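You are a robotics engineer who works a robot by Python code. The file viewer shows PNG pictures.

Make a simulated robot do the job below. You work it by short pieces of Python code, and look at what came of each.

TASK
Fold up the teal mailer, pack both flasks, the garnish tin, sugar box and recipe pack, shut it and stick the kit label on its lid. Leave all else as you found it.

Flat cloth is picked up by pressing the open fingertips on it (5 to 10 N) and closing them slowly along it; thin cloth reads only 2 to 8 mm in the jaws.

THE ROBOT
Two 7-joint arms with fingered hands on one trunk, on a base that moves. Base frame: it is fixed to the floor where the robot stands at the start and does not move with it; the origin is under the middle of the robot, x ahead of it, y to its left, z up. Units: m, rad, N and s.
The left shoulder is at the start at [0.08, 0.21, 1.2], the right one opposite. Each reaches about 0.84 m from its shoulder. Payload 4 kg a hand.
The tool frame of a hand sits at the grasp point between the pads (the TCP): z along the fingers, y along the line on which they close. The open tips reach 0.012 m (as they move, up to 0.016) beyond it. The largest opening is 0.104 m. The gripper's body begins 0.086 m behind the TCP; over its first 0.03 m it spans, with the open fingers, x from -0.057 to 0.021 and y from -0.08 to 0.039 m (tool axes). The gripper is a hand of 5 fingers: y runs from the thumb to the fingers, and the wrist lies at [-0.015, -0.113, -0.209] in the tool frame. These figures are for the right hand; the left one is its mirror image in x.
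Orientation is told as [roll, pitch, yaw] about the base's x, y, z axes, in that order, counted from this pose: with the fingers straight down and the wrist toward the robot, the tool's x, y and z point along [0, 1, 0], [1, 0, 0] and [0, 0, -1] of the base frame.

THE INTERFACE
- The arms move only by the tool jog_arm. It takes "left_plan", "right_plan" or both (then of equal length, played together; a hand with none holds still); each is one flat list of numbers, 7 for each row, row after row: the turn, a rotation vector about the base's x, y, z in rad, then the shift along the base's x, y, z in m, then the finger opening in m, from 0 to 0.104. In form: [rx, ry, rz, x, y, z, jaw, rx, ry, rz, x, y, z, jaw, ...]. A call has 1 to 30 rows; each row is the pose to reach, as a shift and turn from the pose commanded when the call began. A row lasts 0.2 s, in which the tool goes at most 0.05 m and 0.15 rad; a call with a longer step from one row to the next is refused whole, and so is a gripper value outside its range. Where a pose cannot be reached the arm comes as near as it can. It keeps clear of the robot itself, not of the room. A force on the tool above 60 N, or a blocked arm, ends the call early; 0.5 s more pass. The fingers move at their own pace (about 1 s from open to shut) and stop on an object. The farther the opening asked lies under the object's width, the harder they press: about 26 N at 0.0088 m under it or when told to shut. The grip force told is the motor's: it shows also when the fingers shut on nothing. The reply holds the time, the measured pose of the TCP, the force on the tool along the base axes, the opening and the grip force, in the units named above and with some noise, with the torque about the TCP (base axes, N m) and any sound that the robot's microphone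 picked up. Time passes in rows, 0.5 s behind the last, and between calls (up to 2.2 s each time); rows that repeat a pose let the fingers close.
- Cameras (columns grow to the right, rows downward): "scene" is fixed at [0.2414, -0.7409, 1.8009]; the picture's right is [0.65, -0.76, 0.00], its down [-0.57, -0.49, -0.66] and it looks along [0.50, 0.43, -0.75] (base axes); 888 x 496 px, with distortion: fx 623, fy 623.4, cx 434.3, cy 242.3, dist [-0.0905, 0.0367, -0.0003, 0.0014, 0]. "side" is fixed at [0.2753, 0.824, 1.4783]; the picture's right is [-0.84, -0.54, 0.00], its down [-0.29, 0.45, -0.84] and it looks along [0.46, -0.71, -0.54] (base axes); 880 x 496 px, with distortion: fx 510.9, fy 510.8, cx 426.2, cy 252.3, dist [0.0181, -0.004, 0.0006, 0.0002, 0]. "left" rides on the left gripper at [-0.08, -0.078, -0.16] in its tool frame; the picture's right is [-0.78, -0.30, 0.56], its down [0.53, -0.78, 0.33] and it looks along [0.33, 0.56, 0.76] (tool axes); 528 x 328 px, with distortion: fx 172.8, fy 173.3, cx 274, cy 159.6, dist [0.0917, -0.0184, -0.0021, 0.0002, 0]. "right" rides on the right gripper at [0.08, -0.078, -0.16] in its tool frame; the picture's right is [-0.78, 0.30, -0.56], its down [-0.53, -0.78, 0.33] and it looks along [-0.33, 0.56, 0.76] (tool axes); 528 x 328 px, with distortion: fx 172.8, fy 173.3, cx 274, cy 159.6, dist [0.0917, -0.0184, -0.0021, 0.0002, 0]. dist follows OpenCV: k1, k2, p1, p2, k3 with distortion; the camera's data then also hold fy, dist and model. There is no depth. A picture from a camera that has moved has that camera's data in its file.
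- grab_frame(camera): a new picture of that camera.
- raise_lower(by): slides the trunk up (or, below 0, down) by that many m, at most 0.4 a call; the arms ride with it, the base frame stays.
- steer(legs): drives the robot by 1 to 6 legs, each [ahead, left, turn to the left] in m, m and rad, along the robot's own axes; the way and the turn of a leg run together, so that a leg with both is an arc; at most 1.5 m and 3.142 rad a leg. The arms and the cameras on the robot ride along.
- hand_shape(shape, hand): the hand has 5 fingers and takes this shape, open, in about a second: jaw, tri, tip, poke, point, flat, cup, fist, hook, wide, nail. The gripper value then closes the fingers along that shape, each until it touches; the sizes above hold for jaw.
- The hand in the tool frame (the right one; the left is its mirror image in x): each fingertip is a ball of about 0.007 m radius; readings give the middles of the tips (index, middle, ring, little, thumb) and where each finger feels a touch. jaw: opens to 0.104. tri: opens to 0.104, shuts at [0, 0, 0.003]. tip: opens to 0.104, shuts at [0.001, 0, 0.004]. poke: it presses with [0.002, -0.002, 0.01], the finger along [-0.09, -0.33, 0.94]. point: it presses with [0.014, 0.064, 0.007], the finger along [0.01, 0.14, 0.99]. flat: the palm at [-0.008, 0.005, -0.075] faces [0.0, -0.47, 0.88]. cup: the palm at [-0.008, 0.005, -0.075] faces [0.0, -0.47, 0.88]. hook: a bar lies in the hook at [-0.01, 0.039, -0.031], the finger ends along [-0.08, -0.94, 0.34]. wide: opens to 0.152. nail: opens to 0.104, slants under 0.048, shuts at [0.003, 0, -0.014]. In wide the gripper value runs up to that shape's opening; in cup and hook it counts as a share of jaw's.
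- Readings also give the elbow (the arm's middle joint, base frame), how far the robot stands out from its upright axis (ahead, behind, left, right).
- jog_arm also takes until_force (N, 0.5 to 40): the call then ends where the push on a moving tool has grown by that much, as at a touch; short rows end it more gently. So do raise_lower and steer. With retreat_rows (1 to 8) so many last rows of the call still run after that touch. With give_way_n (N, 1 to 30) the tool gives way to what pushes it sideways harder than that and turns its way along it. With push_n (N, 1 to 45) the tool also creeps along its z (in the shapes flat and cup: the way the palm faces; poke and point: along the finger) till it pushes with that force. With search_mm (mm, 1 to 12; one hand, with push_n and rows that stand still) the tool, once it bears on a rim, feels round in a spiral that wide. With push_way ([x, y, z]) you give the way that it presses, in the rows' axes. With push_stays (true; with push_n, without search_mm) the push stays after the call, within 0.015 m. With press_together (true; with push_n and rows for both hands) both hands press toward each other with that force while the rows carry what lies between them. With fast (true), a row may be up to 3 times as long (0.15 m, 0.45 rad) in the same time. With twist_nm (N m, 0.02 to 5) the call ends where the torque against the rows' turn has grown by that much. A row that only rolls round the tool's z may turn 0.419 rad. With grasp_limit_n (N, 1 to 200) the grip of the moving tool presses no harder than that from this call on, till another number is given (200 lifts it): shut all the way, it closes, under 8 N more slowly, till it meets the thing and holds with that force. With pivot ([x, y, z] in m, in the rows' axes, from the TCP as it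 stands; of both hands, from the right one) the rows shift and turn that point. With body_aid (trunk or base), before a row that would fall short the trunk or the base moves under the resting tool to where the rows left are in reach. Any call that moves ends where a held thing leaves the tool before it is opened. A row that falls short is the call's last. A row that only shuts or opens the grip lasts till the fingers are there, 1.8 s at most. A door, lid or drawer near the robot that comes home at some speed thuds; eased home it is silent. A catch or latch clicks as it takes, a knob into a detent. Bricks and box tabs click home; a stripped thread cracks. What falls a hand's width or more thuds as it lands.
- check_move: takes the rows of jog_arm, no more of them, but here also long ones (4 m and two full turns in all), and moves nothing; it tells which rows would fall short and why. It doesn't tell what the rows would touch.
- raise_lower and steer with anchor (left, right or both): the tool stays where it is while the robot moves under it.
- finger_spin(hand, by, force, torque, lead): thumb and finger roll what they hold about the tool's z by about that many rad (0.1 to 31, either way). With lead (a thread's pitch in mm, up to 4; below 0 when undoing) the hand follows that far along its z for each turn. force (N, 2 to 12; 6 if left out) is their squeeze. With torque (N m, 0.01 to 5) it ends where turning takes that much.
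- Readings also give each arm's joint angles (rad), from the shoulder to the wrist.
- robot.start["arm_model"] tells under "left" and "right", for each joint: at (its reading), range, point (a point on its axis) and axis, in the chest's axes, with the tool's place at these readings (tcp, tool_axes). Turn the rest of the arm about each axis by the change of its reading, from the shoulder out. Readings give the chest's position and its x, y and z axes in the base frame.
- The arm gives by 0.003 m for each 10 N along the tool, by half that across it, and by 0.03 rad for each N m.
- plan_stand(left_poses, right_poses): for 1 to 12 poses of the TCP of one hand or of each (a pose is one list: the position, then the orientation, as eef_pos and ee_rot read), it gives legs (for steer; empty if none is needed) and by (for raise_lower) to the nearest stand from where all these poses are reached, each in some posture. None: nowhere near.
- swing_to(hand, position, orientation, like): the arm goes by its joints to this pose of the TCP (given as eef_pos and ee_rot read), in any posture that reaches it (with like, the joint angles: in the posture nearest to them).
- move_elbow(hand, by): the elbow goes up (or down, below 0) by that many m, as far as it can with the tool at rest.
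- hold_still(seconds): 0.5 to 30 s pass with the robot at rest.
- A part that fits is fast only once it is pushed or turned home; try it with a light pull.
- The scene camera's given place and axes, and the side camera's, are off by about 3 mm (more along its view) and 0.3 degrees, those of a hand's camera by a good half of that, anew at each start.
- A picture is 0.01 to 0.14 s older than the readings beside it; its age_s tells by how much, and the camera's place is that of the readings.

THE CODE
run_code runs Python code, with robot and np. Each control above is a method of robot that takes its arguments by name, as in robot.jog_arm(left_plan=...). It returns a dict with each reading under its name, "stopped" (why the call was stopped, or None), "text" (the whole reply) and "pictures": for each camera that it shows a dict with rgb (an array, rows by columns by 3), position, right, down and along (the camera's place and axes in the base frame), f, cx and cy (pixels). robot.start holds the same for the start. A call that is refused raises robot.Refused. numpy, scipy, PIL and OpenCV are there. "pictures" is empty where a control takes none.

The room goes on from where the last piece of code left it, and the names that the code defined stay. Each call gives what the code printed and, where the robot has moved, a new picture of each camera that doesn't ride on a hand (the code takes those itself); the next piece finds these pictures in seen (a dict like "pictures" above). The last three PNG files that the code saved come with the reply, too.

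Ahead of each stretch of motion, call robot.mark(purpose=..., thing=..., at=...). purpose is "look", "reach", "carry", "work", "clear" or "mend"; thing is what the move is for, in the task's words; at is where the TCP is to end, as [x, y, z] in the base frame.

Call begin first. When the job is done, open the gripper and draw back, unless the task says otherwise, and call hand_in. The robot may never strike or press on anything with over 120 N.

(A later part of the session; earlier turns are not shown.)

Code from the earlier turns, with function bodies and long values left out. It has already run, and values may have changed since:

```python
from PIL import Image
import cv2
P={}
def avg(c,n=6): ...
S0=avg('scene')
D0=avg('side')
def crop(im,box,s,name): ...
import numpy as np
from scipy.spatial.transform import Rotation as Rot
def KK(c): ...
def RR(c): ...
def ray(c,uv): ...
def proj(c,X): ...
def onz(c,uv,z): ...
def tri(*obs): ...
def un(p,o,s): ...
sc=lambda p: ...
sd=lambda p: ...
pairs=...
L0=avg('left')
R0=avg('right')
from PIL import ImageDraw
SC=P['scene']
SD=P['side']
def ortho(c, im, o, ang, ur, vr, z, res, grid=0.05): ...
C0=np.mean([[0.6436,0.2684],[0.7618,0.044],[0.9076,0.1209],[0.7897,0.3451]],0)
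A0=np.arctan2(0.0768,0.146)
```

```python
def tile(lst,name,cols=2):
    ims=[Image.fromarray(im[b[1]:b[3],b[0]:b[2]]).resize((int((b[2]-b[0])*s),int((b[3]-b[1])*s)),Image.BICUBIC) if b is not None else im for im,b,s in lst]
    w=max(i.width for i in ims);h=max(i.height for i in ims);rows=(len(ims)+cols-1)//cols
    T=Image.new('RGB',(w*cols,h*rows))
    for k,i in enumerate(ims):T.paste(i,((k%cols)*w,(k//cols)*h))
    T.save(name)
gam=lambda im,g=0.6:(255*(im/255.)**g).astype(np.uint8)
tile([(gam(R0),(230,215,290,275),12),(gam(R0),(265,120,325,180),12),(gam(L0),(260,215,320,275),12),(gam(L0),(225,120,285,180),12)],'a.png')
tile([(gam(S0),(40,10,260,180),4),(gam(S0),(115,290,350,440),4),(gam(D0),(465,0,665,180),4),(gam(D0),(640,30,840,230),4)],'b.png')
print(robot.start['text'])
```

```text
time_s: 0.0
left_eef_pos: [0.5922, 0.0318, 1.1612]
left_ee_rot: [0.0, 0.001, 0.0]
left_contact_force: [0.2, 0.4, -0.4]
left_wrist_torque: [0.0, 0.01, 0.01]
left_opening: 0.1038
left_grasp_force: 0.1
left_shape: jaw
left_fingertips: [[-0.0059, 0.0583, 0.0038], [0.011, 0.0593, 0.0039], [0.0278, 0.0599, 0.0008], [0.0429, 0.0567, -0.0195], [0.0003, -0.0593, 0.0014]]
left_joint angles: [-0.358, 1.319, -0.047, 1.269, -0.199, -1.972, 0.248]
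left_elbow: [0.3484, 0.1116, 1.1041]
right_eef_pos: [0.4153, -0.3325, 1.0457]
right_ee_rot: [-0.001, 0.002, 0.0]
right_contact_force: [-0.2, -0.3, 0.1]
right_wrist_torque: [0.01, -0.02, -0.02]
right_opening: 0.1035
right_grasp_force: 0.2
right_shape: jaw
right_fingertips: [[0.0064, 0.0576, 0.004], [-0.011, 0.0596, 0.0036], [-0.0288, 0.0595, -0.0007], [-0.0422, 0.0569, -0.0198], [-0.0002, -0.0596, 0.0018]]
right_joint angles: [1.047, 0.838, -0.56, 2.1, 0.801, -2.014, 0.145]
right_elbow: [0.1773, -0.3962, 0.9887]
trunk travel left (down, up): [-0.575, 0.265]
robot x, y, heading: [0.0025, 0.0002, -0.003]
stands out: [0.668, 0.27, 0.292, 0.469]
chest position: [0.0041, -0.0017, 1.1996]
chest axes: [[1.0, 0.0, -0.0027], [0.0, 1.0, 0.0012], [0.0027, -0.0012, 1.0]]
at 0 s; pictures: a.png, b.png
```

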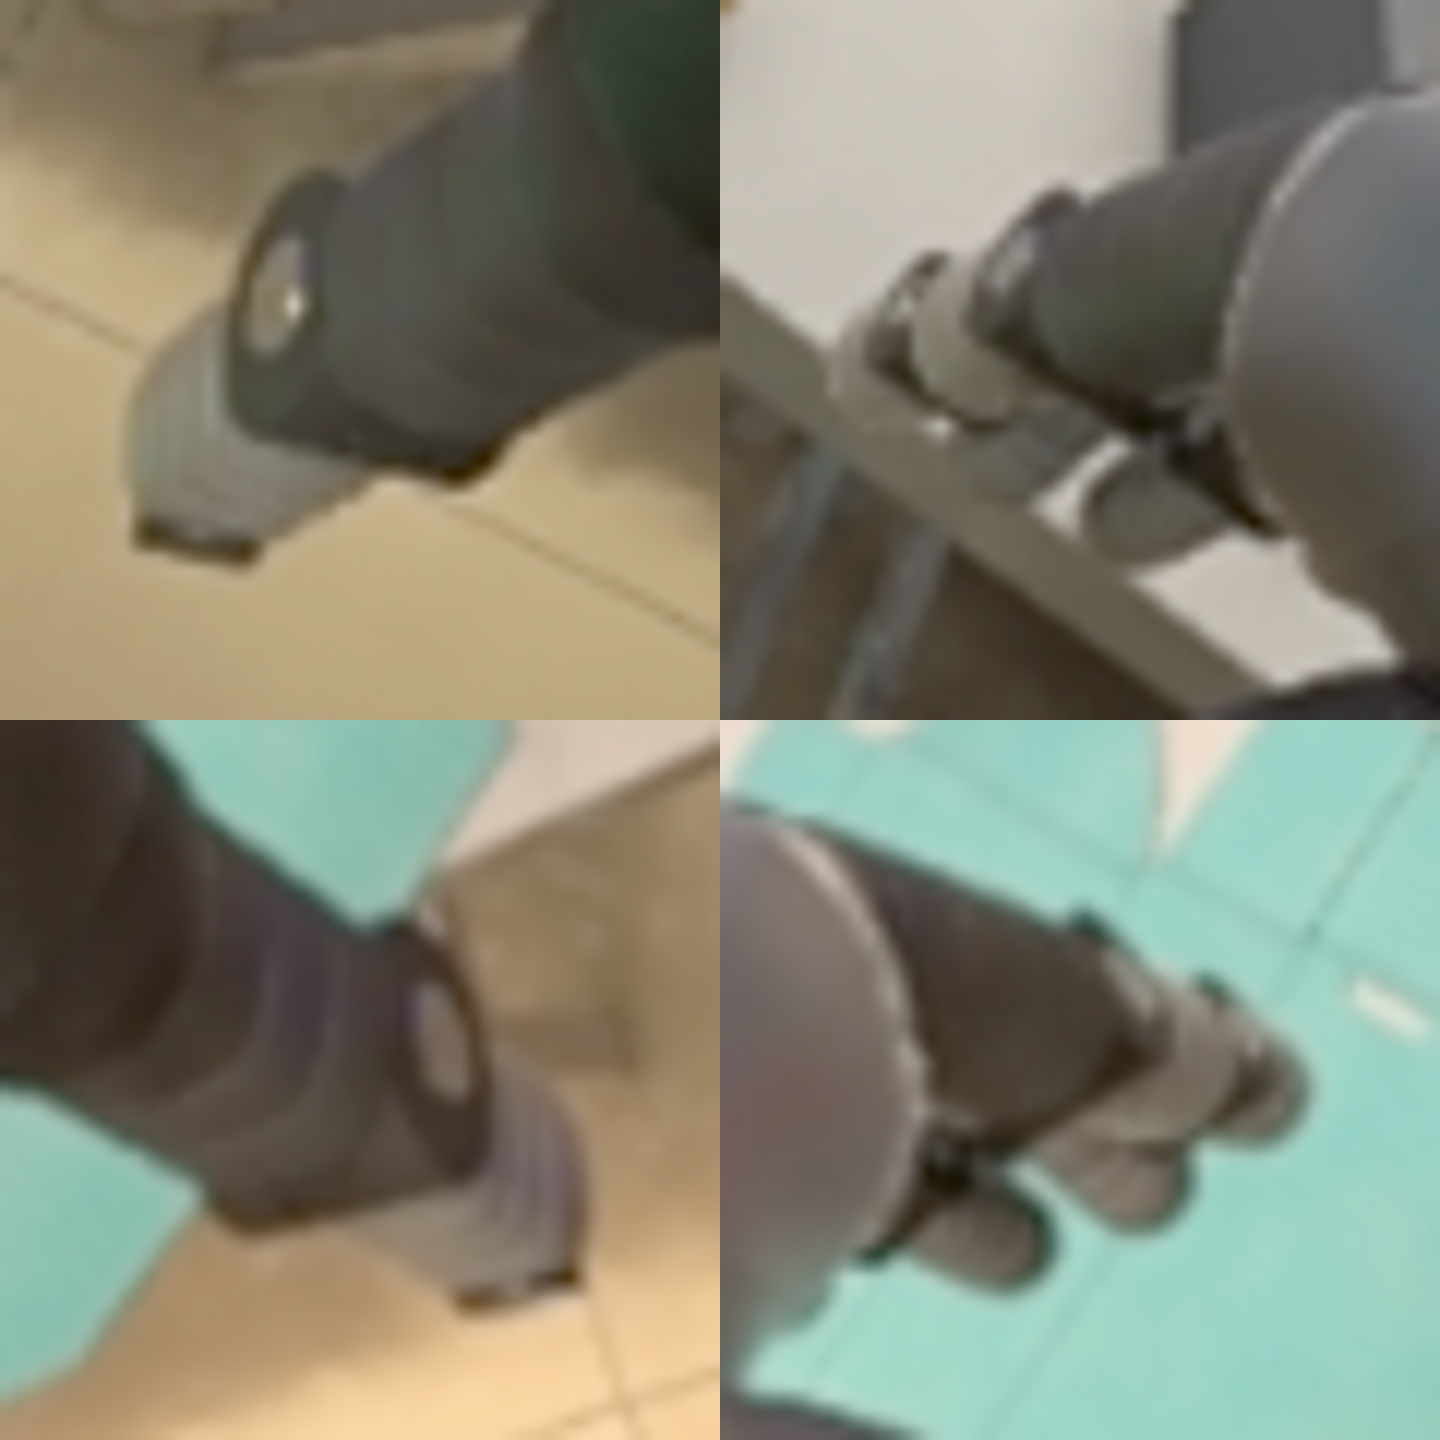

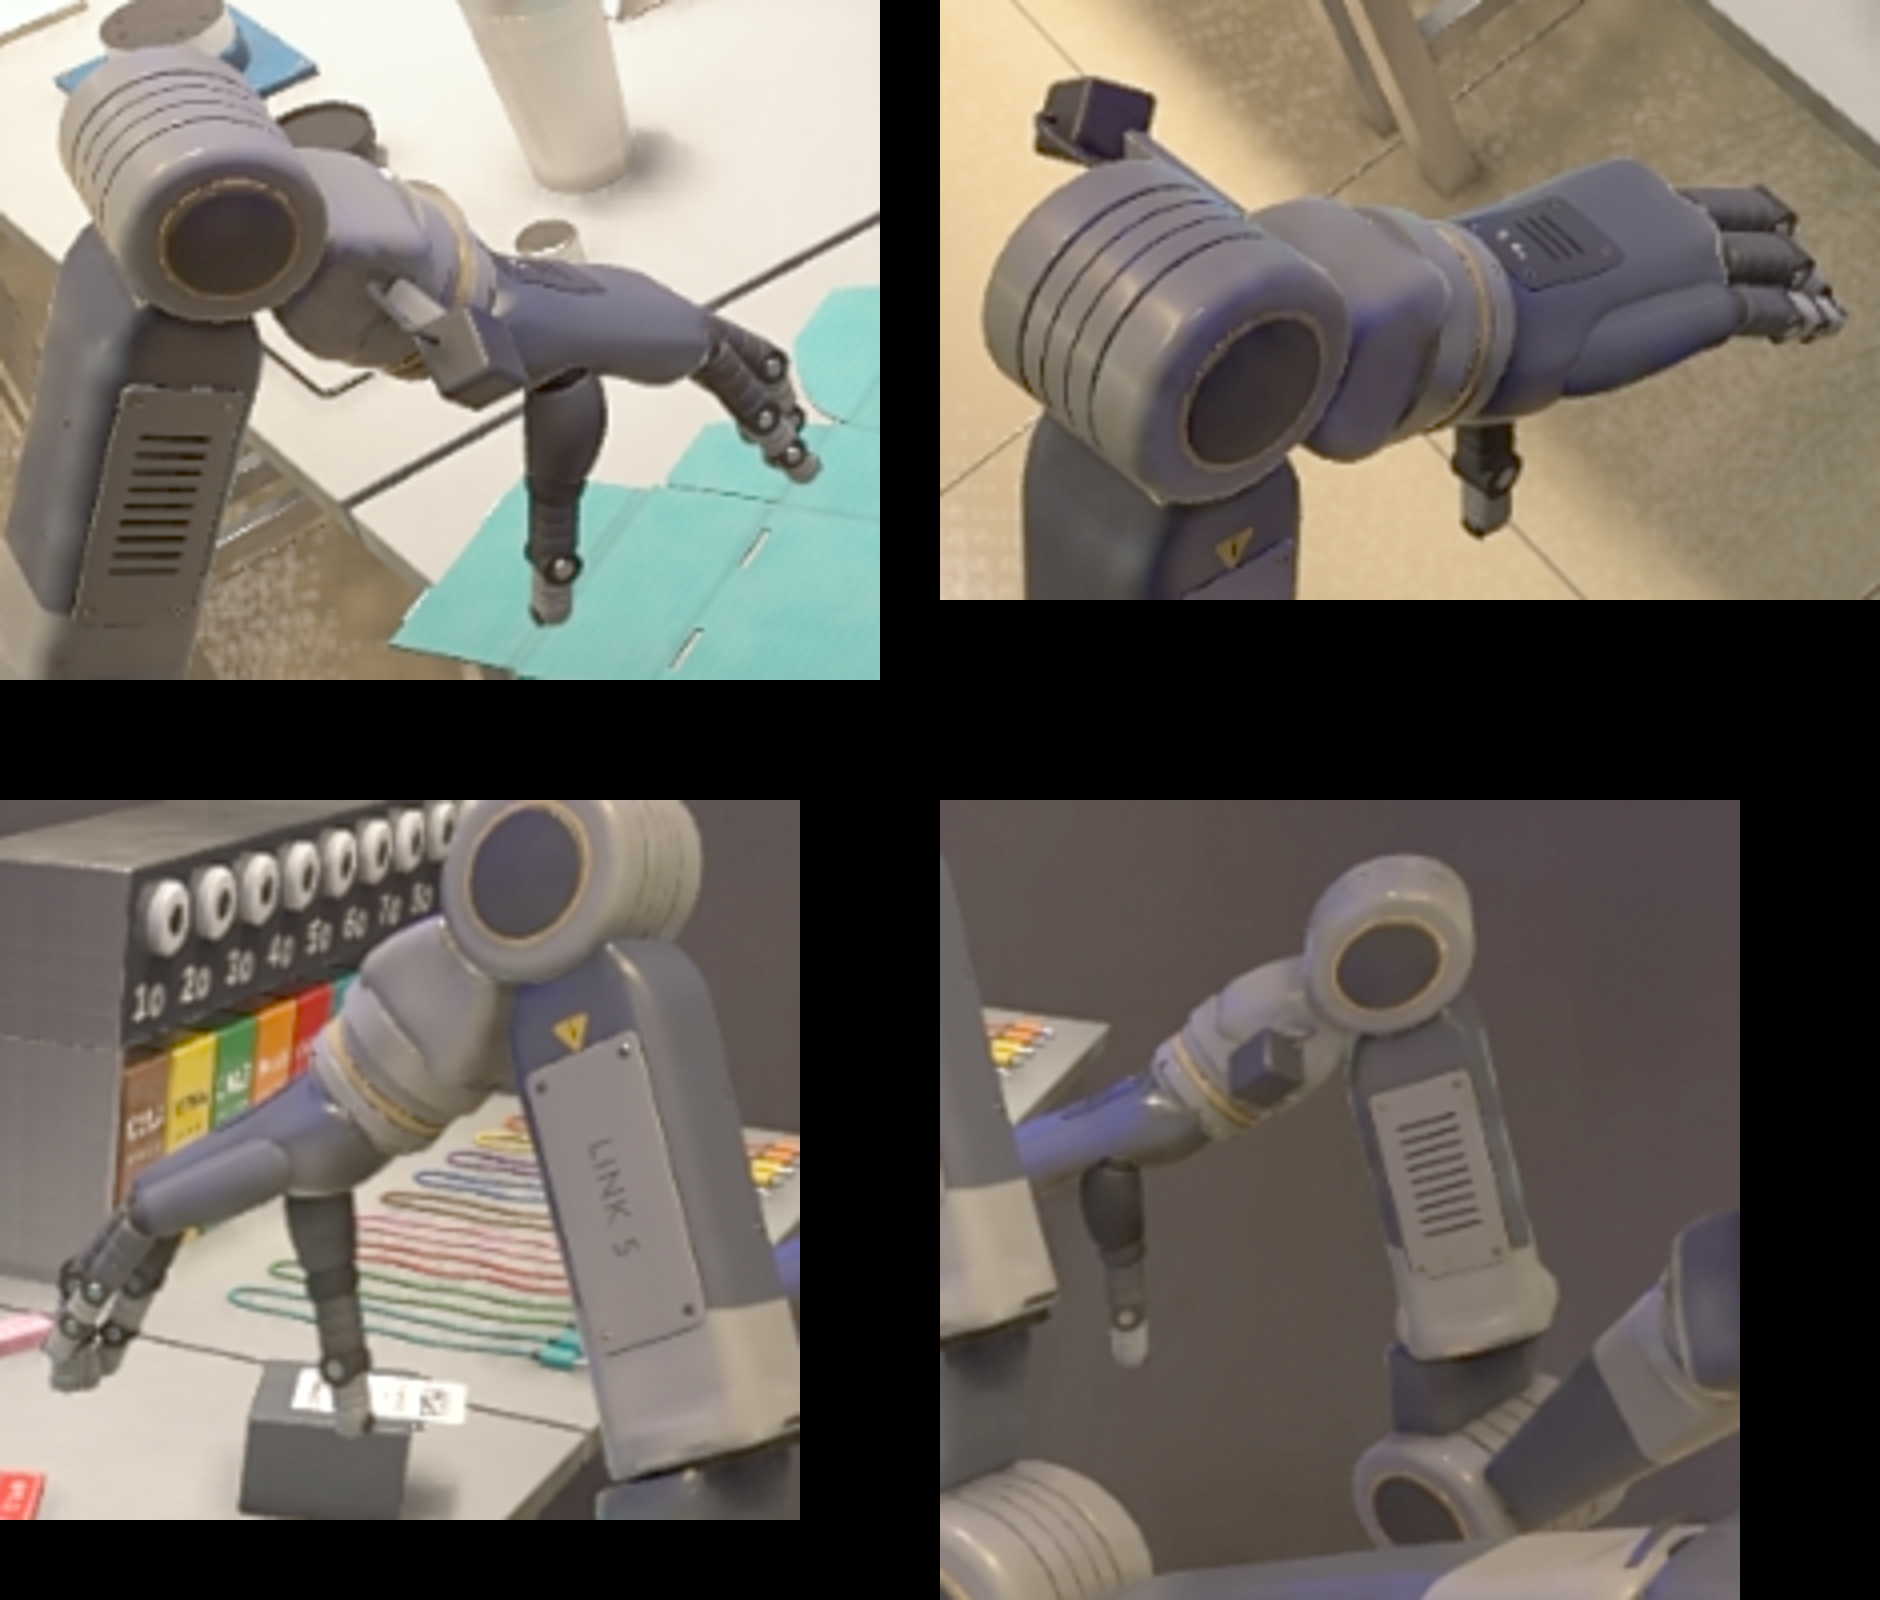

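```python
R0m=np.array([[0,1,0],[1,0,0],[0,0,-1.]]).T
def rpy2R(e): return Rot.from_euler('xyz',e).as_matrix()@R0m
def R2rpy(R): return Rot.from_matrix(R@R0m.T).as_euler('xyz')
def plane(c,im,o,eu,ev,ur,vr,res,grid=0.02):
    # picture right = ev, picture down = eu
    us=np.arange(ur[0],ur[1],res);vs=np.arange(vr[0],vr[1],res)
    U,V=np.meshgrid(us,vs,indexing='ij')
    X=np.array(o)+U[...,None]*np.array(eu)+V[...,None]*np.array(ev)
    Y=(X-np.array(c['position']))@RR(c).T
    x=Y[...,0]/Y[...,2];y=Y[...,1]/Y[...,2];k1,k2,p1,p2,k3=c['dist'];r2=x*x+y*y
    g=1+k1*r2+k2*r2*r2
    xd=x*g+2*p1*x*y+p2*(r2+2*x*x);yd=y*g+p1*(r2+2*y*y)+2*p2*x*y
    mx=(xd*c['f']+c['cx']).astype(np.float32);my=(yd*c['fy']+c['cy']).astype(np.float32)
    mx[(Y[...,2]<0)|(r2>4)]=-10
    I=Image.fromarray(cv2.remap(im,mx,my,cv2.INTER_CUBIC));d=ImageDraw.Draw(I)
    if grid:
      for u in np.arange(np.ceil(ur[0]/grid)*grid,ur[1],grid):
        for v in np.arange(np.ceil(vr[0]/grid)*grid,vr[1],grid):
            a,b=(v-vr[0])/res,(u-ur[0])/res;d.line([a-2,b,a+2,b],fill='red');d.line([a,b-2,a,b+2],fill='red')
        d.text((2,(u-ur[0])/res-5),'%.0f'%(u*1000),fill='yellow')
      for v in np.arange(np.ceil(vr[0]/grid)*grid,vr[1],grid): d.text(((v-vr[0])/res-8,2),'%.0f'%(v*1000),fill='yellow')
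    return I
st=robot.start
pl=np.array(st['left_eef_pos']);Rl=rpy2R(st['left_ee_rot'])
pr=np.array(st['right_eef_pos']);Rr=rpy2R(st['right_ee_rot'])
a=plane(SC,gam(S0),pl+Rl[:,0]*-0.006,Rl[:,2],Rl[:,1],(-0.28,0.03),(-0.2,0.1),0.0004)
b=plane(SD,gam(D0),pl+Rl[:,0]*0.015,Rl[:,2],Rl[:,1],(-0.28,0.03),(-0.2,0.1),0.0004)
c=plane(SD,gam(D0),pl+Rl[:,0]*0.0,Rl[:,2],Rl[:,1],(-0.28,0.03),(-0.2,0.1),0.0004)
d=plane(SD,gam(D0),pr+Rr[:,0]*0.0,Rr[:,2],Rr[:,1],(-0.28,0.03),(-0.2,0.1),0.0004)
tile([(a,None,1),(b,None,1),(c,None,1),(d,None,1)],'a.png')
s2=lambda p:un(p,(40,10),4); d2=lambda p:un((p[0],p[1]-800),(465,0),4)
for k,(p,q) in {'thumbtip':((551,608),(352,1417)),'thumbIP':((552,562),(345,1368)),'thumbbase':((565,400),(322,1205)),'wrist':((195,190),(570,870))}.items():
    X,e=tri((SC,s2(p)),(SD,d2(q)));print(k,Rl.T@(X-pl),e)
for k,p in {'idxPIP':(766,418),'idxDIP':(792,455),'idxtip':(806,466),'idxMCP':(680,348)}.items():
    dd=ray(SC,s2(p));o=SC['position'];x0=-0.013 if 'IP' in k else -0.006
    t=((pl+Rl[:,0]*x0-o)@Rl[:,0])/(dd@Rl[:,0]);print(k,Rl.T@(o+t*dd-pl))
print(robot.check_move(left_plan=[0,0,0,0.1,0,-0.1,0.1])['text'])
```

```text
thumbtip [ 0.007  -0.0618 -0.0001] [1.37, 1.3]
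thumbIP [ 0.0059 -0.0553 -0.0197] [1.18, 1.11]
thumbbase [ 0.0004 -0.0325 -0.0831] [0.75, 0.69]
wrist [ 0.0213 -0.1156 -0.2105] [2.53, 2.43]
idxPIP [-0.013   0.0387 -0.0408]
idxDIP [-0.013   0.0452 -0.0185]
idxtip [-0.006   0.0535 -0.0043]
idxMCP [-0.006   0.0158 -0.0838]
every row is in reach
left fingertips at the last pose, as now bent (base frame): [[0.748, 0.027, 1.059], [0.749, 0.044, 1.058], [0.75, 0.061, 1.062], [0.747, 0.076, 1.081], [0.631, 0.033, 1.06]]
at 0 s; pictures: scene, side, a.png
```

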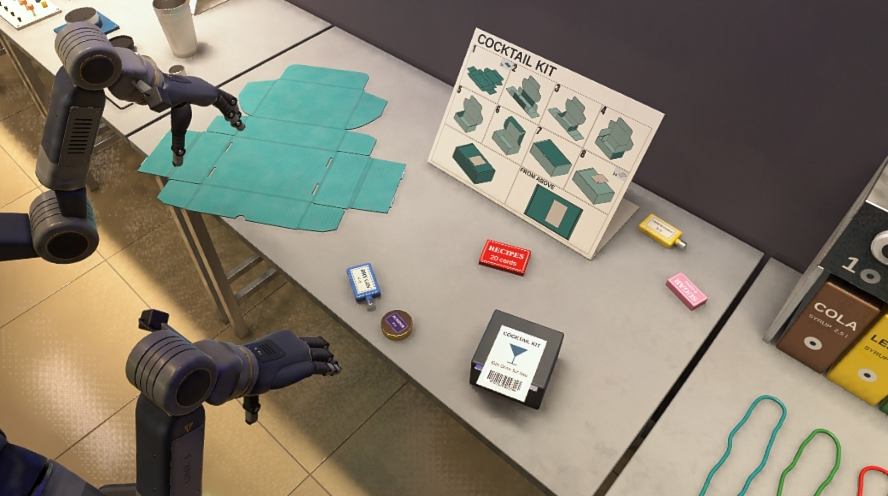

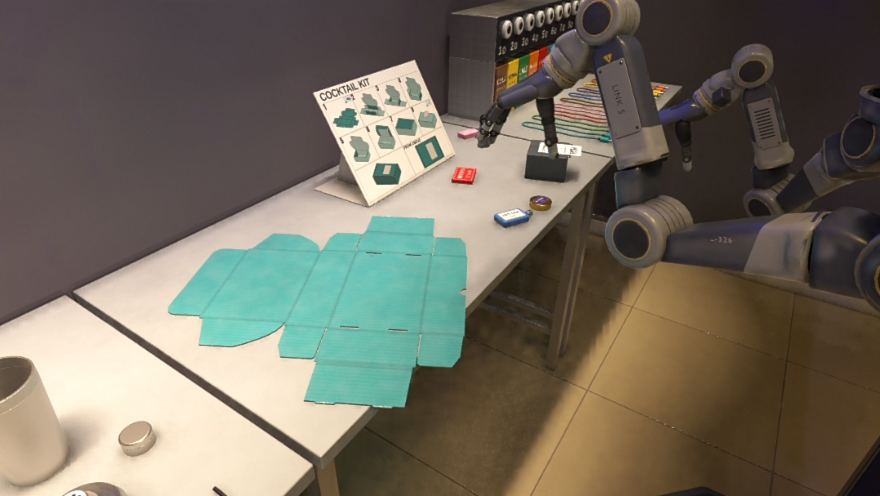

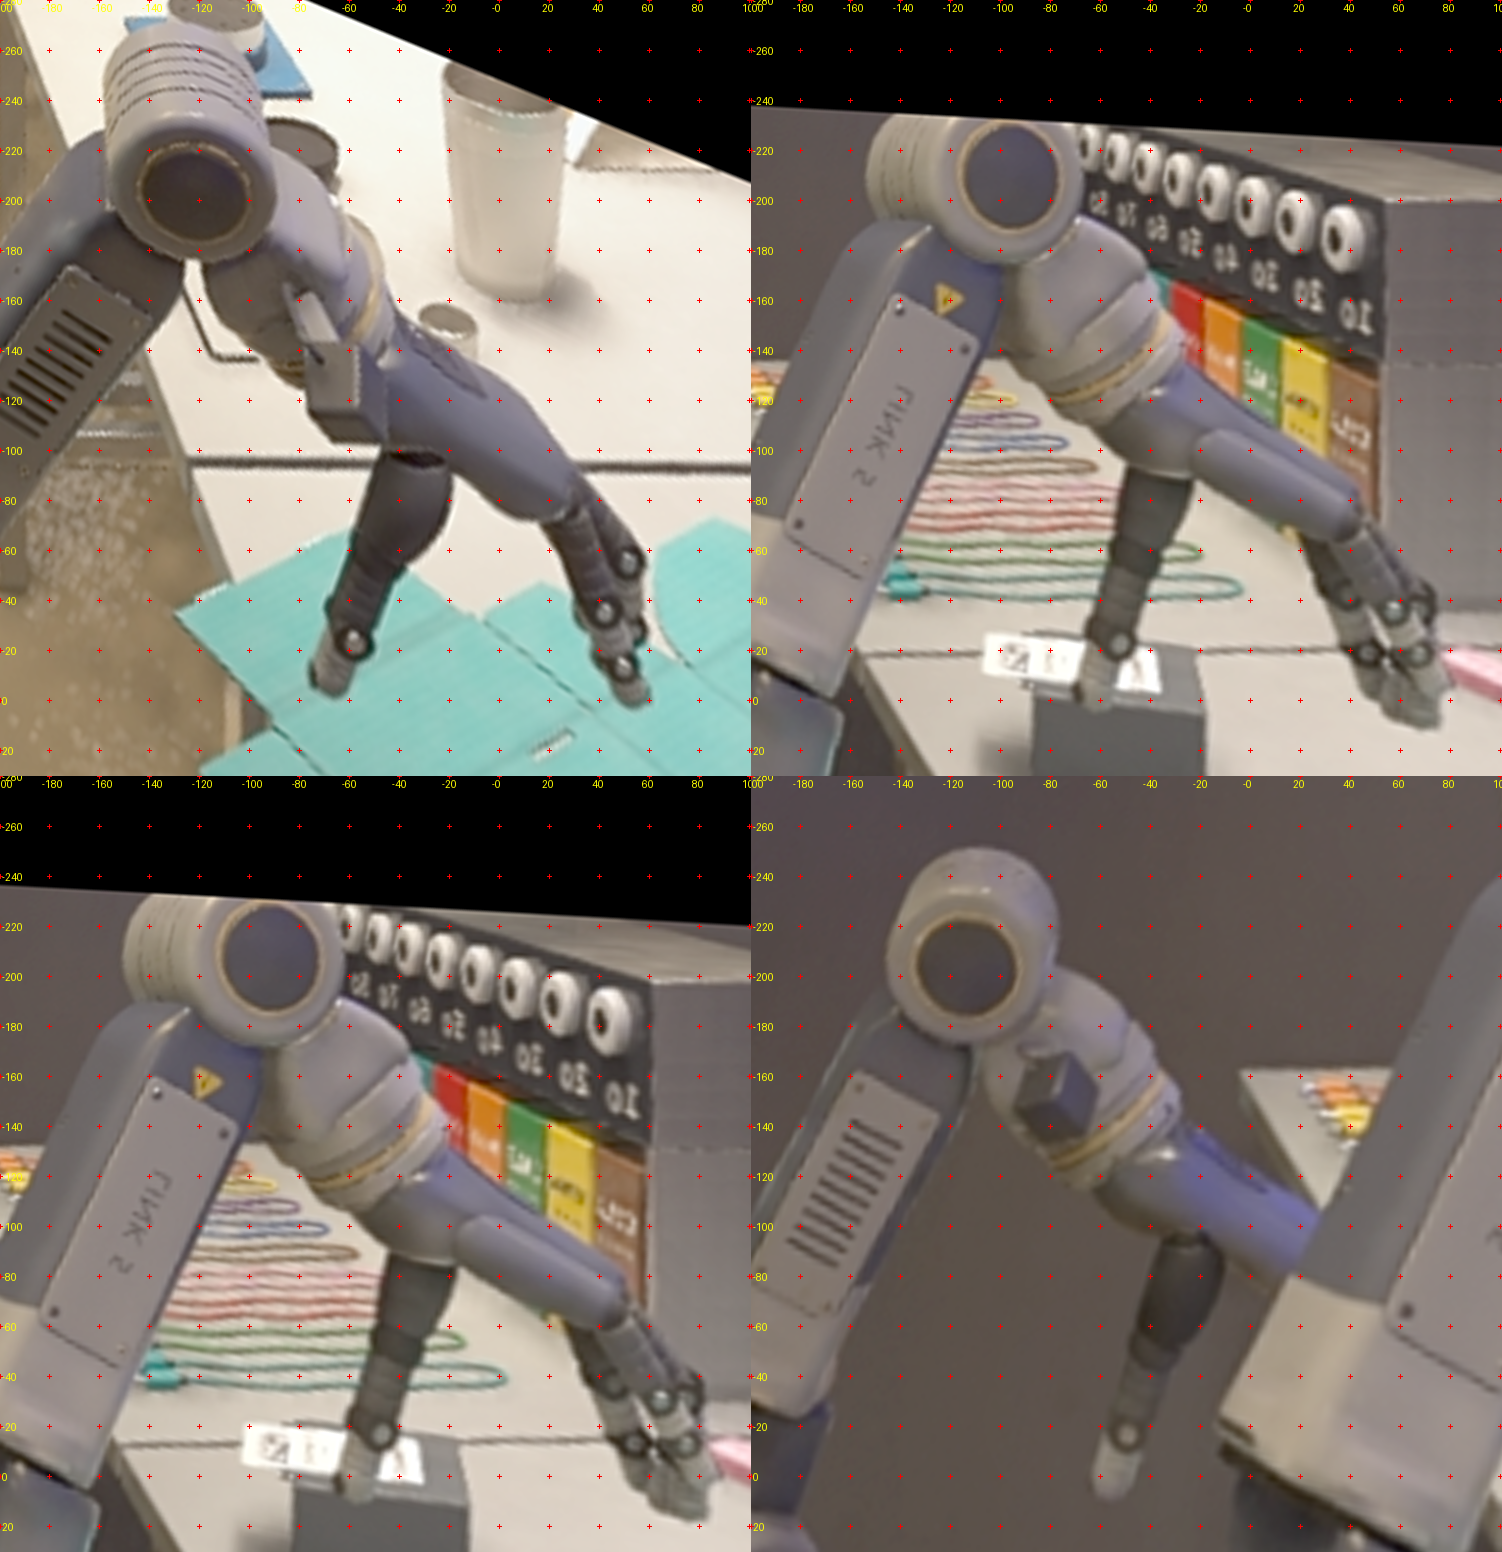

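```python
open('kit.py','w').write('''
import numpy as np, cv2
from scipy.spatial.transform import Rotation as Rot, Slerp
from PIL import Image, ImageDraw
A=np.array; rad=np.radians; deg=np.degrees
R0m=A([[0,1,0],[1,0,0],[0,0,-1.]]).T
def Rx(a): return Rot.from_rotvec([rad(a),0,0]).as_matrix()
def Ry(a): return Rot.from_rotvec([0,rad(a),0]).as_matrix()
def Rz(a): return Rot.from_rotvec([0,0,rad(a)]).as_matrix()
def ori(yaw=0,up=0,roll=0):
    # yaw about z; up: fingers swung forward/up; roll about the hand's heading (horizontal)
    return Rz(yaw)@Rx(roll)@Ry(-up)@R0m
def unit(v): v=A(v,float); return v/np.linalg.norm(v)
def rod(a,t):
    K=A([[0,-a[2],a[1]],[a[2],0,-a[0]],[-a[1],a[0],0]]);return np.eye(3)+np.sin(t)*K+(1-np.cos(t))*K@K
class Arm:
    def __init__(s,m):
        s.q0=A(m['at']);s.lim=A(m['range']);s.p=A(m['point']);s.a=A([unit(a) for a in m['axis']]);s.t=A(m['tcp'])
        U,_,V=np.linalg.svd(A(m['tool_axes']).T);s.R=U@V
    def fk(s,q):
        R=np.eye(3);t=np.zeros(3);ps=[];ax=[]
        for i in range(7):
            ps.append(R@s.p[i]+t);ax.append(R@s.a[i])
            Ri=rod(s.a[i],q[i]-s.q0[i]);t=t+R@(s.p[i]-Ri@s.p[i]);R=R@Ri
        return R@s.t+t,R@s.R,A(ps),A(ax)
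    def ik(s,p,R,q,n=60,pull=0.05):
        q=A(q,float).copy();mid=s.lim.mean(1);h=(s.lim[:,1]-s.lim[:,0])/2
        for it in range(n):
            t,Rt,ps,ax=s.fk(q);e=np.r_[p-t,0.3*Rot.from_matrix(R@Rt.T).as_rotvec()]
            J=np.r_[np.cross(ax,t-ps).T,0.3*ax.T];Jp=J.T@np.linalg.inv(J@J.T+2e-4*np.eye(6))
            g=-((q-mid)/h)**5*pull*(it<n-10)*4
            dq=Jp@e+(np.eye(7)-Jp@J)@g;dq*=min(1,0.3/(np.abs(dq).max()+1e-9))
            q=np.clip(q+dq,s.lim[:,0]+.02,s.lim[:,1]-.02)
        return q,np.linalg.norm(e)
# ---- mailer model: frame u (to the lid), v (left), w up; mid-plane of the board at w=0
UB,VS,VE,H,LID,VW,BR,IN=0.0805,0.128,0.1245,0.078,0.159,0.1165,0.007,0.075
def T(R=np.eye(3),t=(0,0,0)): M=np.eye(4);M[:3,:3]=R;M[:3,3]=t;return M
def hinge(p,a,ang): R=rod(A(a,float),rad(ang));return T(R,A(p)-R@A(p))
def panels(g):
    G=lambda k:g.get(k,0.);out={}
    B=T(Rz(G('yaw')),(g['x'],g['y'],g['z']))
    if G('tilt'): B=B@hinge((g['piv'],0,0),(0,-1,0),g['tilt'])
    def add(n,M,pts): out[n]=(M,A([[a,b,0] for a,b in pts]))
    add('bot',B,[(-UB,-VS),(UB,-VS),(UB,VS),(-UB,VS)])
    F=B@hinge((-UB,0,0),(0,1,0),G('F'));K=B@hinge((UB,0,0),(0,-1,0),G('B'))
    add('F',F,[(-UB-H,-VE),(-UB,-VE),(-UB,VE),(-UB-H,VE)]);add('B',K,[(UB,-VE),(UB+H,-VE),(UB+H,VE),(UB,VE)])
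    u1=UB+H;u2=u1+LID
    L=K@hinge((u1,0,0),(0,-1,0),G('lid'));add('lid',L,[(u1,-VW),(u2,-VW),(u2,VW),(u1,VW)])
    add('tuck',L@hinge((u2,0,0),(0,-1,0),G('tuck')),[(u2,-.112),(u2+.055,-.112),(u2+.067,-.106),(u2+.072,-.094),(u2+.072,.094),(u2+.067,.106),(u2+.055,.112),(u2,.112)])
    for n,s in (('L',1),('R',-1)):
        ear=[(.084,VE),(.084,.2015),(.141,.2015),(.153,.176),(.156,VE)]
        add('eF'+n,F@hinge((0,s*VE,0),(s,0,0),G('eF'+n)),[(-a,s*b) for a,b in ear])
        add('eB'+n,K@hinge((0,s*VE,0),(s,0,0),G('eB'+n)),[(a,s*b) for a,b in ear])
        add('w'+n,L@hinge((0,s*VW,0),(s,0,0),G('w'+n)),[(a,s*b) for a,b in [(.161,VW),(.168,.138),(.188,.159),(.228,.186),(.287,.186),(.311,VW)]])
        O=B@hinge((0,s*VS,0),(s,0,0),G('s'+n));v1=VS+H;v2=v1+BR
        add('s'+n,O,[(-UB,s*VS),(UB,s*VS),(UB,s*v1),(-UB,s*v1)])
        Q=O@hinge((0,s*v1,0),(s,0,0),G('i'+n)/2);add('b'+n,Q,[(-.078,s*v1),(.078,s*v1),(.078,s*v2),(-.078,s*v2)])
        add('i'+n,Q@hinge((0,s*v2,0),(s,0,0),G('i'+n)/2),[(-.078,s*v2),(.078,s*v2),(.0755,s*(v2+IN)),(-.0755,s*(v2+IN))])
    return out
def wpts(pn): M,p=pn;return p@M[:3,:3].T+M[:3,3]
def pdist(pn,X):
    M,p=pn;Y=(X-M[:3,3])@M[:3,:3];a=p[:,:2];b=np.roll(a,-1,0);e=b-a
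    D=Y[:,None,:2]-a;t=np.clip((D*e).sum(-1)/(e*e).sum(-1),0,1);d=np.linalg.norm(D-t[...,None]*e,axis=-1).min(1)
    cr=e[:,0]*D[...,1]-e[:,1]*D[...,0];ins=(cr>=0).all(1)|(cr<=0).all(1)
    return np.hypot(np.where(ins,0,d),Y[:,2])-0.0015
''')
exec(open('kit.py').read())
ARM={h:Arm(robot.start['arm_model'][h]) for h in ('left','right')}
def chest(x,y,hd,z): return A([x,y,z]),Rz(hd)
def solve(h,p,R,ch,q=None):
    c,Rc=ch;seeds=[q] if q is not None else [A([0.4,0.7,-0.6,1.5,0.6,-1.0,0.2]),A([0.8,0.7,-1.2,1.5,1.,-1.0,-0.5]),A([0.4,0.7,-0.6,1.5,-0.6,0.5,0.2])]
    best=None
    for s_ in seeds:
        if h=='left' and q is None: s_=s_*A([1,1,-1,1,-1,1,-1])
        qq,e=ARM[h].ik(Rc.T@(p-c),Rc.T@R,s_)
        if best is None or e<best[1]-1e-3: best=(qq,e)
    el=Rc@ARM[h].fk(best[0])[2][3]+c
    return best[0],best[1],el
# table edge
E=[onz(SC,uv,0.886) for uv in [(275,272),(420,382),(560,485)]]
for c_,im in ((SC,S0),(SD,D0)):
    for y in (0.45,0.1,-0.1,-0.3,-0.5):
        xs=np.arange(0.56,0.66,0.0005);uv=proj(c_,np.c_[xs,xs*0+y,xs*0+0.886]).astype(np.float32)
        val=cv2.remap(im.mean(2).astype(np.float32),uv[:,:1].copy(),uv[:,1:].copy(),cv2.INTER_LINEAR)[:,0]
        print(y,round(xs[np.argmax(np.gradient(cv2.GaussianBlur(val[:,None],(1,9),2)[:,0]))],4),end=' | ')
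    print()
for bx,bz in ((0.2,1.25),(0.25,1.25),(0.28,1.25),(0.25,1.32)):
  ch=chest(bx,0.17,0,bz);print('base',bx,bz)
  for nm,h,tip,loc,R in [('under','right',[0.82,0.10,0.897],[-0.005,0.108,-0.02],ori(85,35)),('back90','right',[0.73,0.10,0.95],[-0.005,0.108,-0.02],ori(90,30)),
      ('hold','left',[0.64,0.22,0.897],[0,0,0],ori(-10,0)),('roll','right',[0.64,0.07,0.92],[0,0,0],ori(90,0)),('rollL','left',[0.64,0.33,0.92],[0,0,0],ori(-90,0))]:
    q,e,el=solve(h,A(tip)-R@A(loc),R,ch);print('  ',nm,q.round(2),round(e,3),el.round(2))
```

```text
0.45 0.6195 | 0.1 0.611 | -0.1 0.606 | -0.3 0.6015 | -0.5 0.5965 | 
0.45 0.622 | 0.1 0.6135 | -0.1 0.609 | -0.3 0.6035 | -0.5 0.6 | 
base 0.2 1.25
   under [ 0.19  1.23 -0.39  0.05  1.63 -1.57 -2.37] 0.217 [ 0.55 -0.1   1.13]
   back90 [ 0.62  0.83 -0.84  0.74  1.76 -1.58 -1.76] 0.0 [ 0.44 -0.17  1.04]
   hold [-0.57  0.15  0.12  1.89 -0.18 -1.42  0.24] 0.0 [0.3  0.36 0.95]
   roll [ 0.82  0.92 -1.35  1.57  1.44 -1.37 -0.97] 0.0 [ 0.42 -0.22  1.07]
   rollL [ 0.83  0.71 -1.01  1.54  1.24 -1.68 -1.15] 0.0 [0.39 0.53 1.02]
base 0.25 1.25
   under [ 0.33  0.95 -0.41  0.09  1.58 -1.58 -2.14] 0.0 [ 0.55 -0.12  1.06]
   back90 [ 0.84  0.71 -1.02  1.02  1.77 -1.55 -1.67] 0.0 [ 0.44 -0.19  1.02]
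   hold [-0.55  0.01 -0.    2.04 -0.23 -1.44  0.34] 0.0 [0.31 0.39 0.95]
   roll [ 0.98  0.86 -1.46  1.77  1.38 -1.37 -0.89] 0.0 [ 0.44 -0.24  1.05]
   rollL [ 0.99  0.58 -1.09  1.74  1.19 -1.75 -1.12] 0.0 [0.4  0.52 0.99]
base 0.28 1.25
   under [ 0.49  0.76 -0.61  0.47  1.69 -1.55 -1.98] 0.0 [ 0.52 -0.14  1.02]
   back90 [ 0.98  0.65 -1.12  1.16  1.75 -1.55 -1.64] 0.0 [ 0.44 -0.19  1.01]
   hold [-0.53 -0.08 -0.1   2.12 -0.27 -1.45  0.4 ] 0.0 [0.32 0.4  0.95]
   roll [ 1.07  0.82 -1.53  1.88  1.34 -1.38 -0.86] 0.0 [ 0.44 -0.24  1.05]
   rollL [ 1.05  0.44 -1.05  1.86  1.1  -1.85 -1.15] 0.0 [0.4  0.49 0.98]
base 0.25 1.32
   under [ 0.2   1.09 -0.39  0.05  1.64 -1.55 -2.5 ] 0.217 [ 0.58 -0.1   1.17]
   back90 [ 0.72  0.66 -0.91  0.77  1.69 -1.55 -1.89] 0.0 [ 0.45 -0.17  1.08]
   hold [-0.49 -0.1  -0.06  1.88 -0.25 -1.18  0.4 ] 0.0 [0.28 0.41 1.02]
   roll [ 1.01  0.58 -1.41  1.64  1.15 -1.42 -1.1 ] 0.0 [ 0.4  -0.19  1.07]
   rollL [ 0.49  0.25 -0.36  1.62  0.77 -1.87 -1.48] 0.0 [0.37 0.41 1.03]
at 0 s; pictures: none, as the robot has not moved
```

```python
open('kit2.py','w').write('''
S=dict(robot.start);LOG=[]
def upd(r):
    S.update({k:v for k,v in r.items() if k!='pictures'});LOG.append(r['text']);return r
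def cur(h): return A(S[h+'_eef_pos'],float),rpy2R(S[h+'_ee_rot'])
def tips(h): p,R=cur(h);return A(S[h+'_fingertips'])@R.T+p
def chnow(): return A(S['chest position']),A(S['chest axes']).T
def brief(r=None,hs=('left','right')):
    print('t',S['time_s'],'stopped:',S.get('stopped'))
    for h in hs: print(' ',h,S[h+'_eef_pos'],S[h+'_ee_rot'],'F',S[h+'_contact_force'],'T',S[h+'_wrist_torque'],'op',S[h+'_opening'],'g',S[h+'_grasp_force'])
    if r is not None:
        for l in r['text'].split('\\n'):
            k=l.split(':')[0]
            if not any(k.endswith(e) for e in ('time_s','eef_pos','ee_rot','contact_force','wrist_torque','opening','grasp_force','_shape','fingertips','angles','elbow','(down, up)','heading','stands out','chest position','chest axes')): print('  >',l)
def rang(Ra,Rb): return np.linalg.norm(Rot.from_matrix(Rb@Ra.T).as_rotvec())
def dense(h,keys,smooth=0,start=None):
    # keys: (p,R,jaw); dense polyline from the present pose, corners rounded over `smooth` m
    if start is None: p,R=cur(h);start=(p,R,JAW[h])
    K=[start]+list(keys);P=[];Q=[];J=[]
    for a,b in zip(K[:-1],K[1:]):
        n=max(2,int(max(np.linalg.norm(A(b[0])-a[0]),rang(a[1],b[1])/3,abs(b[2]-a[2])*0.5)/0.001));t=np.arange(n)/n
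        P.append(A(a[0])+t[:,None]*(A(b[0])-a[0]));Q.append(Slerp([0,1],Rot.from_matrix([a[1],b[1]]))(t).as_quat());J.append(a[2]+t*(b[2]-a[2]))
    P=np.vstack(P+[[K[-1][0]]]);Q=np.vstack(Q+[[Rot.from_matrix(K[-1][1]).as_quat()]]);J=np.r_[np.concatenate(J),K[-1][2]]
    for i in range(1,len(Q)):
        if Q[i]@Q[i-1]<0:Q[i]=-Q[i]
    X=np.c_[P,Q,J];w=int(smooth/0.001)
    if w:
        Y=X.copy()
        for i in range(len(X)):
            k=min(w,i,len(X)-1-i);Y[i]=X[i-k:i+k+1].mean(0)
        X=Y
    return X
def cost(X,v,w):
    r=Rot.from_quat(X[:,3:7]);return np.r_[0,np.cumsum(np.maximum.reduce([np.linalg.norm(np.diff(X[:,:3],axis=0),axis=1)/v,(r[1:]*r[:-1].inv()).magnitude()/w,abs(np.diff(X[:,7]))/0.025])+1e-9)]
def sample(X,v,w,n=None,ease=True):
    c=cost(X,v,w);m=int(np.ceil(c[-1]-1e-6))+(1 if ease else 0);n=max(n or 0,m,1)
    wt=np.ones(n)
    if ease and n>2: wt[0]=wt[-1]=0.5
    s=np.cumsum(wt)/wt.sum()*c[-1];Y=np.c_[[np.interp(s,c,X[:,k]) for k in range(8)]].T
    return [(y[:3],Rot.from_quat(y[3:7]).as_matrix(),y[7]) for y in Y]
def path(h,keys,v=0.045,w=0.135,smooth=0.03,n=None,ease=True,start=None): return sample(dense(h,keys,smooth,start),v,w,n,ease)
def rows(h,ps,base=None):
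    p0,R0=base or cur(h);o=[]
    for p,R,j in ps:o+=[float(x) for x in np.r_[Rot.from_matrix(R@R0.T).as_rotvec(),A(p)-p0,np.clip(j,0,0.152)]]
    return o
JAW={'left':0.104,'right':0.104}
def pad(pl):
    n=max(len(v) for v in pl.values());return {h:list(v)+[v[-1]]*(n-len(v)) for h,v in pl.items()},n
def go(left=None,right=None,quiet=False,**kw):
    pl,n=pad({h:v for h,v in (('left',left),('right',right)) if v});k=int(np.ceil(n/30));m=int(np.ceil(n/k));base={h:cur(h) for h in pl}
    for i in range(0,n,m):
        r=upd(robot.jog_arm(**{h+'_plan':rows(h,v[i:i+m],base[h]) for h,v in pl.items()},**kw))
        for h,v in pl.items(): JAW[h]=v[i:i+m][-1][2];base[h]=v[i:i+m][-1][:2]
        if r['stopped']:break
    if not quiet: brief(r)
    return r
def chk(left=None,right=None):
    pl,n=pad({h:v for h,v in (('left',left),('right',right)) if v});idx=np.unique(np.linspace(0,n-1,min(n,30)).round().astype(int))
    t=robot.check_move(**{h+'_plan':rows(h,[v[i] for i in idx]) for h,v in pl.items()})['text']
    print('\\n'.join(l for l in t.split('\\n') if 'fingertips at' not in l));return 'every row is in reach' in t
def mark(p,t,at): robot.mark(purpose=p,thing=t,at=[round(float(x),4) for x in at])
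# ---- hand as spheres (tool frame)
MCP=A([[.009,.019,-.082],[-.011,.021,-.088],[-.030,.026,-.080],[-.046,.029,-.076]]);FL=A([[.047,.044],[.050,.046],[.049,.042],[.042,.030]])
def seg(a,b,r0,r1,n): t=np.linspace(0,1,n)[:,None];return np.c_[A(a)*(1-t)+A(b)*t,r0*(1-t)+r1*t]
def handsph(h,tp):
    m=A([-1,1,1]) if h=='left' else A([1,1,1]);tp=A(tp)*m;out=[];nm=[]
    def add(n,x): out.append(x);nm.extend([n]*len(x))
    for i,n in enumerate(('idx','mid','ring','lit')):
        d=tp[i]-MCP[i];L=np.linalg.norm(d);e=d/L;l1,l2=FL[i];o=unit(np.cross(e,[1,0,0]))
        if L>l1+l2-1e-3: pip=MCP[i]+d*l1/(l1+l2)
        else: a=(l1*l1-l2*l2+L*L)/(2*L);pip=MCP[i]+e*a+o*np.sqrt(max(l1*l1-a*a,0))*0.85
        add(n+'P',seg(MCP[i],pip,.0095,.0085,6));add(n+'D',seg(pip,tp[i],.0082,.007,7)[1:-1]);add(n+'T',A([np.r_[tp[i],.007]]))
    b=A([0,-.027,-.097]);d=tp[4]-b;L=np.linalg.norm(d);bow=np.sqrt(max(0,.106**2-L*L))*.35;ip=b+d*.75+unit(np.cross([1,0,0],d))*bow
    add('thP',seg(b,ip,.017,.009,8));add('thD',seg(ip,tp[4],.009,.0075,4)[1:-1]);add('thT',A([np.r_[tp[4],.0075]]))
    for x in (.006,-.016,-.040): add('palm',seg([x*.7-.004,-.042,-.118],[x,.020,-.086],.020,.015,5))
    add('flange',seg([-.015,-.060,-.138],[-.015,-.082,-.167],.037,.038,2));add('wrist',seg([-.030,-.113,-.209],[0,-.113,-.209],.042,.042,2))
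    add('cam',A([[.083,-.082,-.166,.024],[.05,-.075,-.16,.012]]))
    X=np.vstack(out);X[:,:3]*=m;return X,nm
def place(hs,p,R): X=hs[0].copy();X[:,:3]=X[:,:3]@R.T+p;return X
ZT=0.886
def edge_x(y): return 0.612+0.0238*(y-0.1)
def tabled(X):
    dx=np.maximum(edge_x(X[:,1])-X[:,0],0);dz=np.maximum(X[:,2]-ZT,ZT-0.028-X[:,2]);return np.where(dx>0,np.hypot(dx,np.maximum(dz,0)),dz)-X[:,3]
def clear(hs,p,R,g,lim=0.012,other=None):
    X=place(hs,p,R);o=[]
    D={n:pdist(pn,X[:,:3])-X[:,3] for n,pn in (panels(g).items() if g else [])};D['table']=tabled(X)
    if other is not None: D['other']=(np.linalg.norm(X[:,None,:3]-other[None,:,:3],axis=-1)-other[:,3]).min(1)-X[:,3]
    for n,d in D.items():
        i=d.argmin()
        if d[i]<lim:o.append('%s-%s:%.0f'%(n,hs[1][i],d[i]*1000))
    return ' '.join(o)
def hsnow(h): return handsph(h,S[h+'_fingertips'])
def snap(c,n=3):
    rs=[robot.grab_frame(camera=c)['pictures'][c] for _ in range(n)];d=dict(rs[-1]);d['rgb']=np.mean([r['rgb'] for r in rs],0).round().astype(np.uint8);return d
def over(c,g=None,box=None,s=3,sph=[],pts=[],gm=0.8):
    im=gam(c['rgb'],gm);box=box or (0,0,im.shape[1],im.shape[0]);x0,y0,x1,y1=box
    I=Image.fromarray(im).crop(box).resize((int((x1-x0)*s),int((y1-y0)*s)),Image.BICUBIC);d=ImageDraw.Draw(I)
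    f=lambda X:(proj(c,X)+.5-[x0,y0])*s
    def ok(X): Y=(np.atleast_2d(X)-c['position'])@RR(c).T;return (Y[:,2]>0.01)&(np.hypot(Y[:,0],Y[:,1])<2*Y[:,2])
    for n,pn in (panels(g).items() if g else []):
        W=wpts(pn)
        for a,b in zip(W,np.roll(W,-1,0)):
            X=np.linspace(a,b,8);X=X[ok(X)]
            if len(X)>1:d.line([tuple(q) for q in f(X)],fill=(255,0,0))
    for X in sph:
        for x,q in zip(X,f(X[:,:3])):
            r=x[3]*c['f']/((x[:3]-c['position'])@c['along'])*s
            if r>0:d.ellipse([q[0]-r,q[1]-r,q[0]+r,q[1]+r],outline=(255,255,0))
    for x in pts: q=f(x)[0];d.line([q[0]-5,q[1],q[0]+5,q[1]],fill='yellow');d.line([q[0],q[1]-5,q[0],q[1]+5],fill='yellow')
    return I
def around(c,X,w,h):
    q=proj(c,X)[0];H_,W_=c['rgb'].shape[:2];x=int(np.clip(q[0]-w/2,0,W_-w));y=int(np.clip(q[1]-h/2,0,H_-h));return (x,y,x+w,y+h)
def look(g=None,at=None,w=340,h=260,s=4,hand=None,sph=[],pts=[]):
    global CAM
    CAM={c:snap(c) for c in ('scene','side','left','right')};at=A([G['x']+.03,G['y'],ZT+.07]) if at is None else at
    for c,n in (('scene','a.png'),('side','b.png')):
        b=around(CAM[c],at,w,h);CAM[c]['box']=b;CAM[c]['s']=s;over(CAM[c],g,b,s,sph,pts).save(n)
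    tile([(over(CAM[c],g,None,2.5 if not hand else 3,[],pts),None,1) for c in ([hand] if hand else ['left','right'])],'c.png',1)
    for c in ('left','right'): CAM[c]['box']=(0,0);CAM[c]['s']=2.5 if not hand else 3
def px(c,p): return CAM[c],un(p,CAM[c]['box'][:2],CAM[c]['s'])
def bw(q,g=None): g=g or G;return Rz(g['yaw'])@A(q,float)+[g['x'],g['y'],g['z']]
def wb(X,g=None): g=g or G;return (A(X,float)-[g['x'],g['y'],g['z']])@Rz(g['yaw'])
''')
exec(open('kit2.py').read())
G=dict(x=0.7757,y=0.1946,z=0.8872,yaw=27.75)
START=dict(scene=S0,side=D0)
mark('reach','teal mailer',[0.84,0.16,1.16])
r=upd(robot.steer(legs=[[0.245,0.13,0.0]]));print(r['text'])
look(G,w=500,h=400,s=2.5,sph=[place(hsnow('left'),*cur('left')),place(hsnow('right'),*cur('right'))])
```

```text
time_s: 1.9
left_eef_pos: [0.8404, 0.1651, 1.1606]
left_ee_rot: [-0.001, 0.003, 0.0]
left_contact_force: [0.2, -0.3, -0.7]
left_wrist_torque: [-0.05, 0.07, 0.01]
left_opening: 0.1038
left_grasp_force: 0.0
left_shape: jaw
left_fingertips: [[-0.0059, 0.0583, 0.0038], [0.011, 0.0593, 0.0039], [0.0278, 0.0599, 0.0008], [0.0429, 0.0567, -0.0195], [0.0003, -0.0593, 0.0014]]
left_joint angles: [-0.36, 1.319, -0.049, 1.278, -0.199, -1.981, 0.248]
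left_elbow: [0.5939, 0.238, 1.1054]
right_eef_pos: [0.6658, -0.2001, 1.0453]
right_ee_rot: [-0.002, 0.004, 0.0]
right_contact_force: [1.0, 0.7, 0.2]
right_wrist_torque: [-0.02, 0.04, 0.0]
right_opening: 0.1035
right_grasp_force: 0.0
right_shape: jaw
right_fingertips: [[0.0064, 0.0576, 0.004], [-0.011, 0.0596, 0.0036], [-0.0288, 0.0595, -0.0007], [-0.0422, 0.0569, -0.0198], [-0.0002, -0.0596, 0.0018]]
right_joint angles: [1.049, 0.838, -0.557, 2.103, 0.806, -2.019, 0.145]
right_elbow: [0.4263, -0.2691, 0.9837]
trunk travel left (down, up): [-0.575, 0.265]
robot x, y, heading: [0.2444, 0.1298, -0.0]
stands out: [0.669, 0.27, 0.294, 0.468]
chest position: [0.2536, 0.1302, 1.1994]
chest axes: [[1.0, -0.0002, -0.0061], [0.0002, 1.0, -0.001], [0.0061, 0.001, 1.0]]
at 2 s; pictures: scene, side, a.png, b.png, c.png
```

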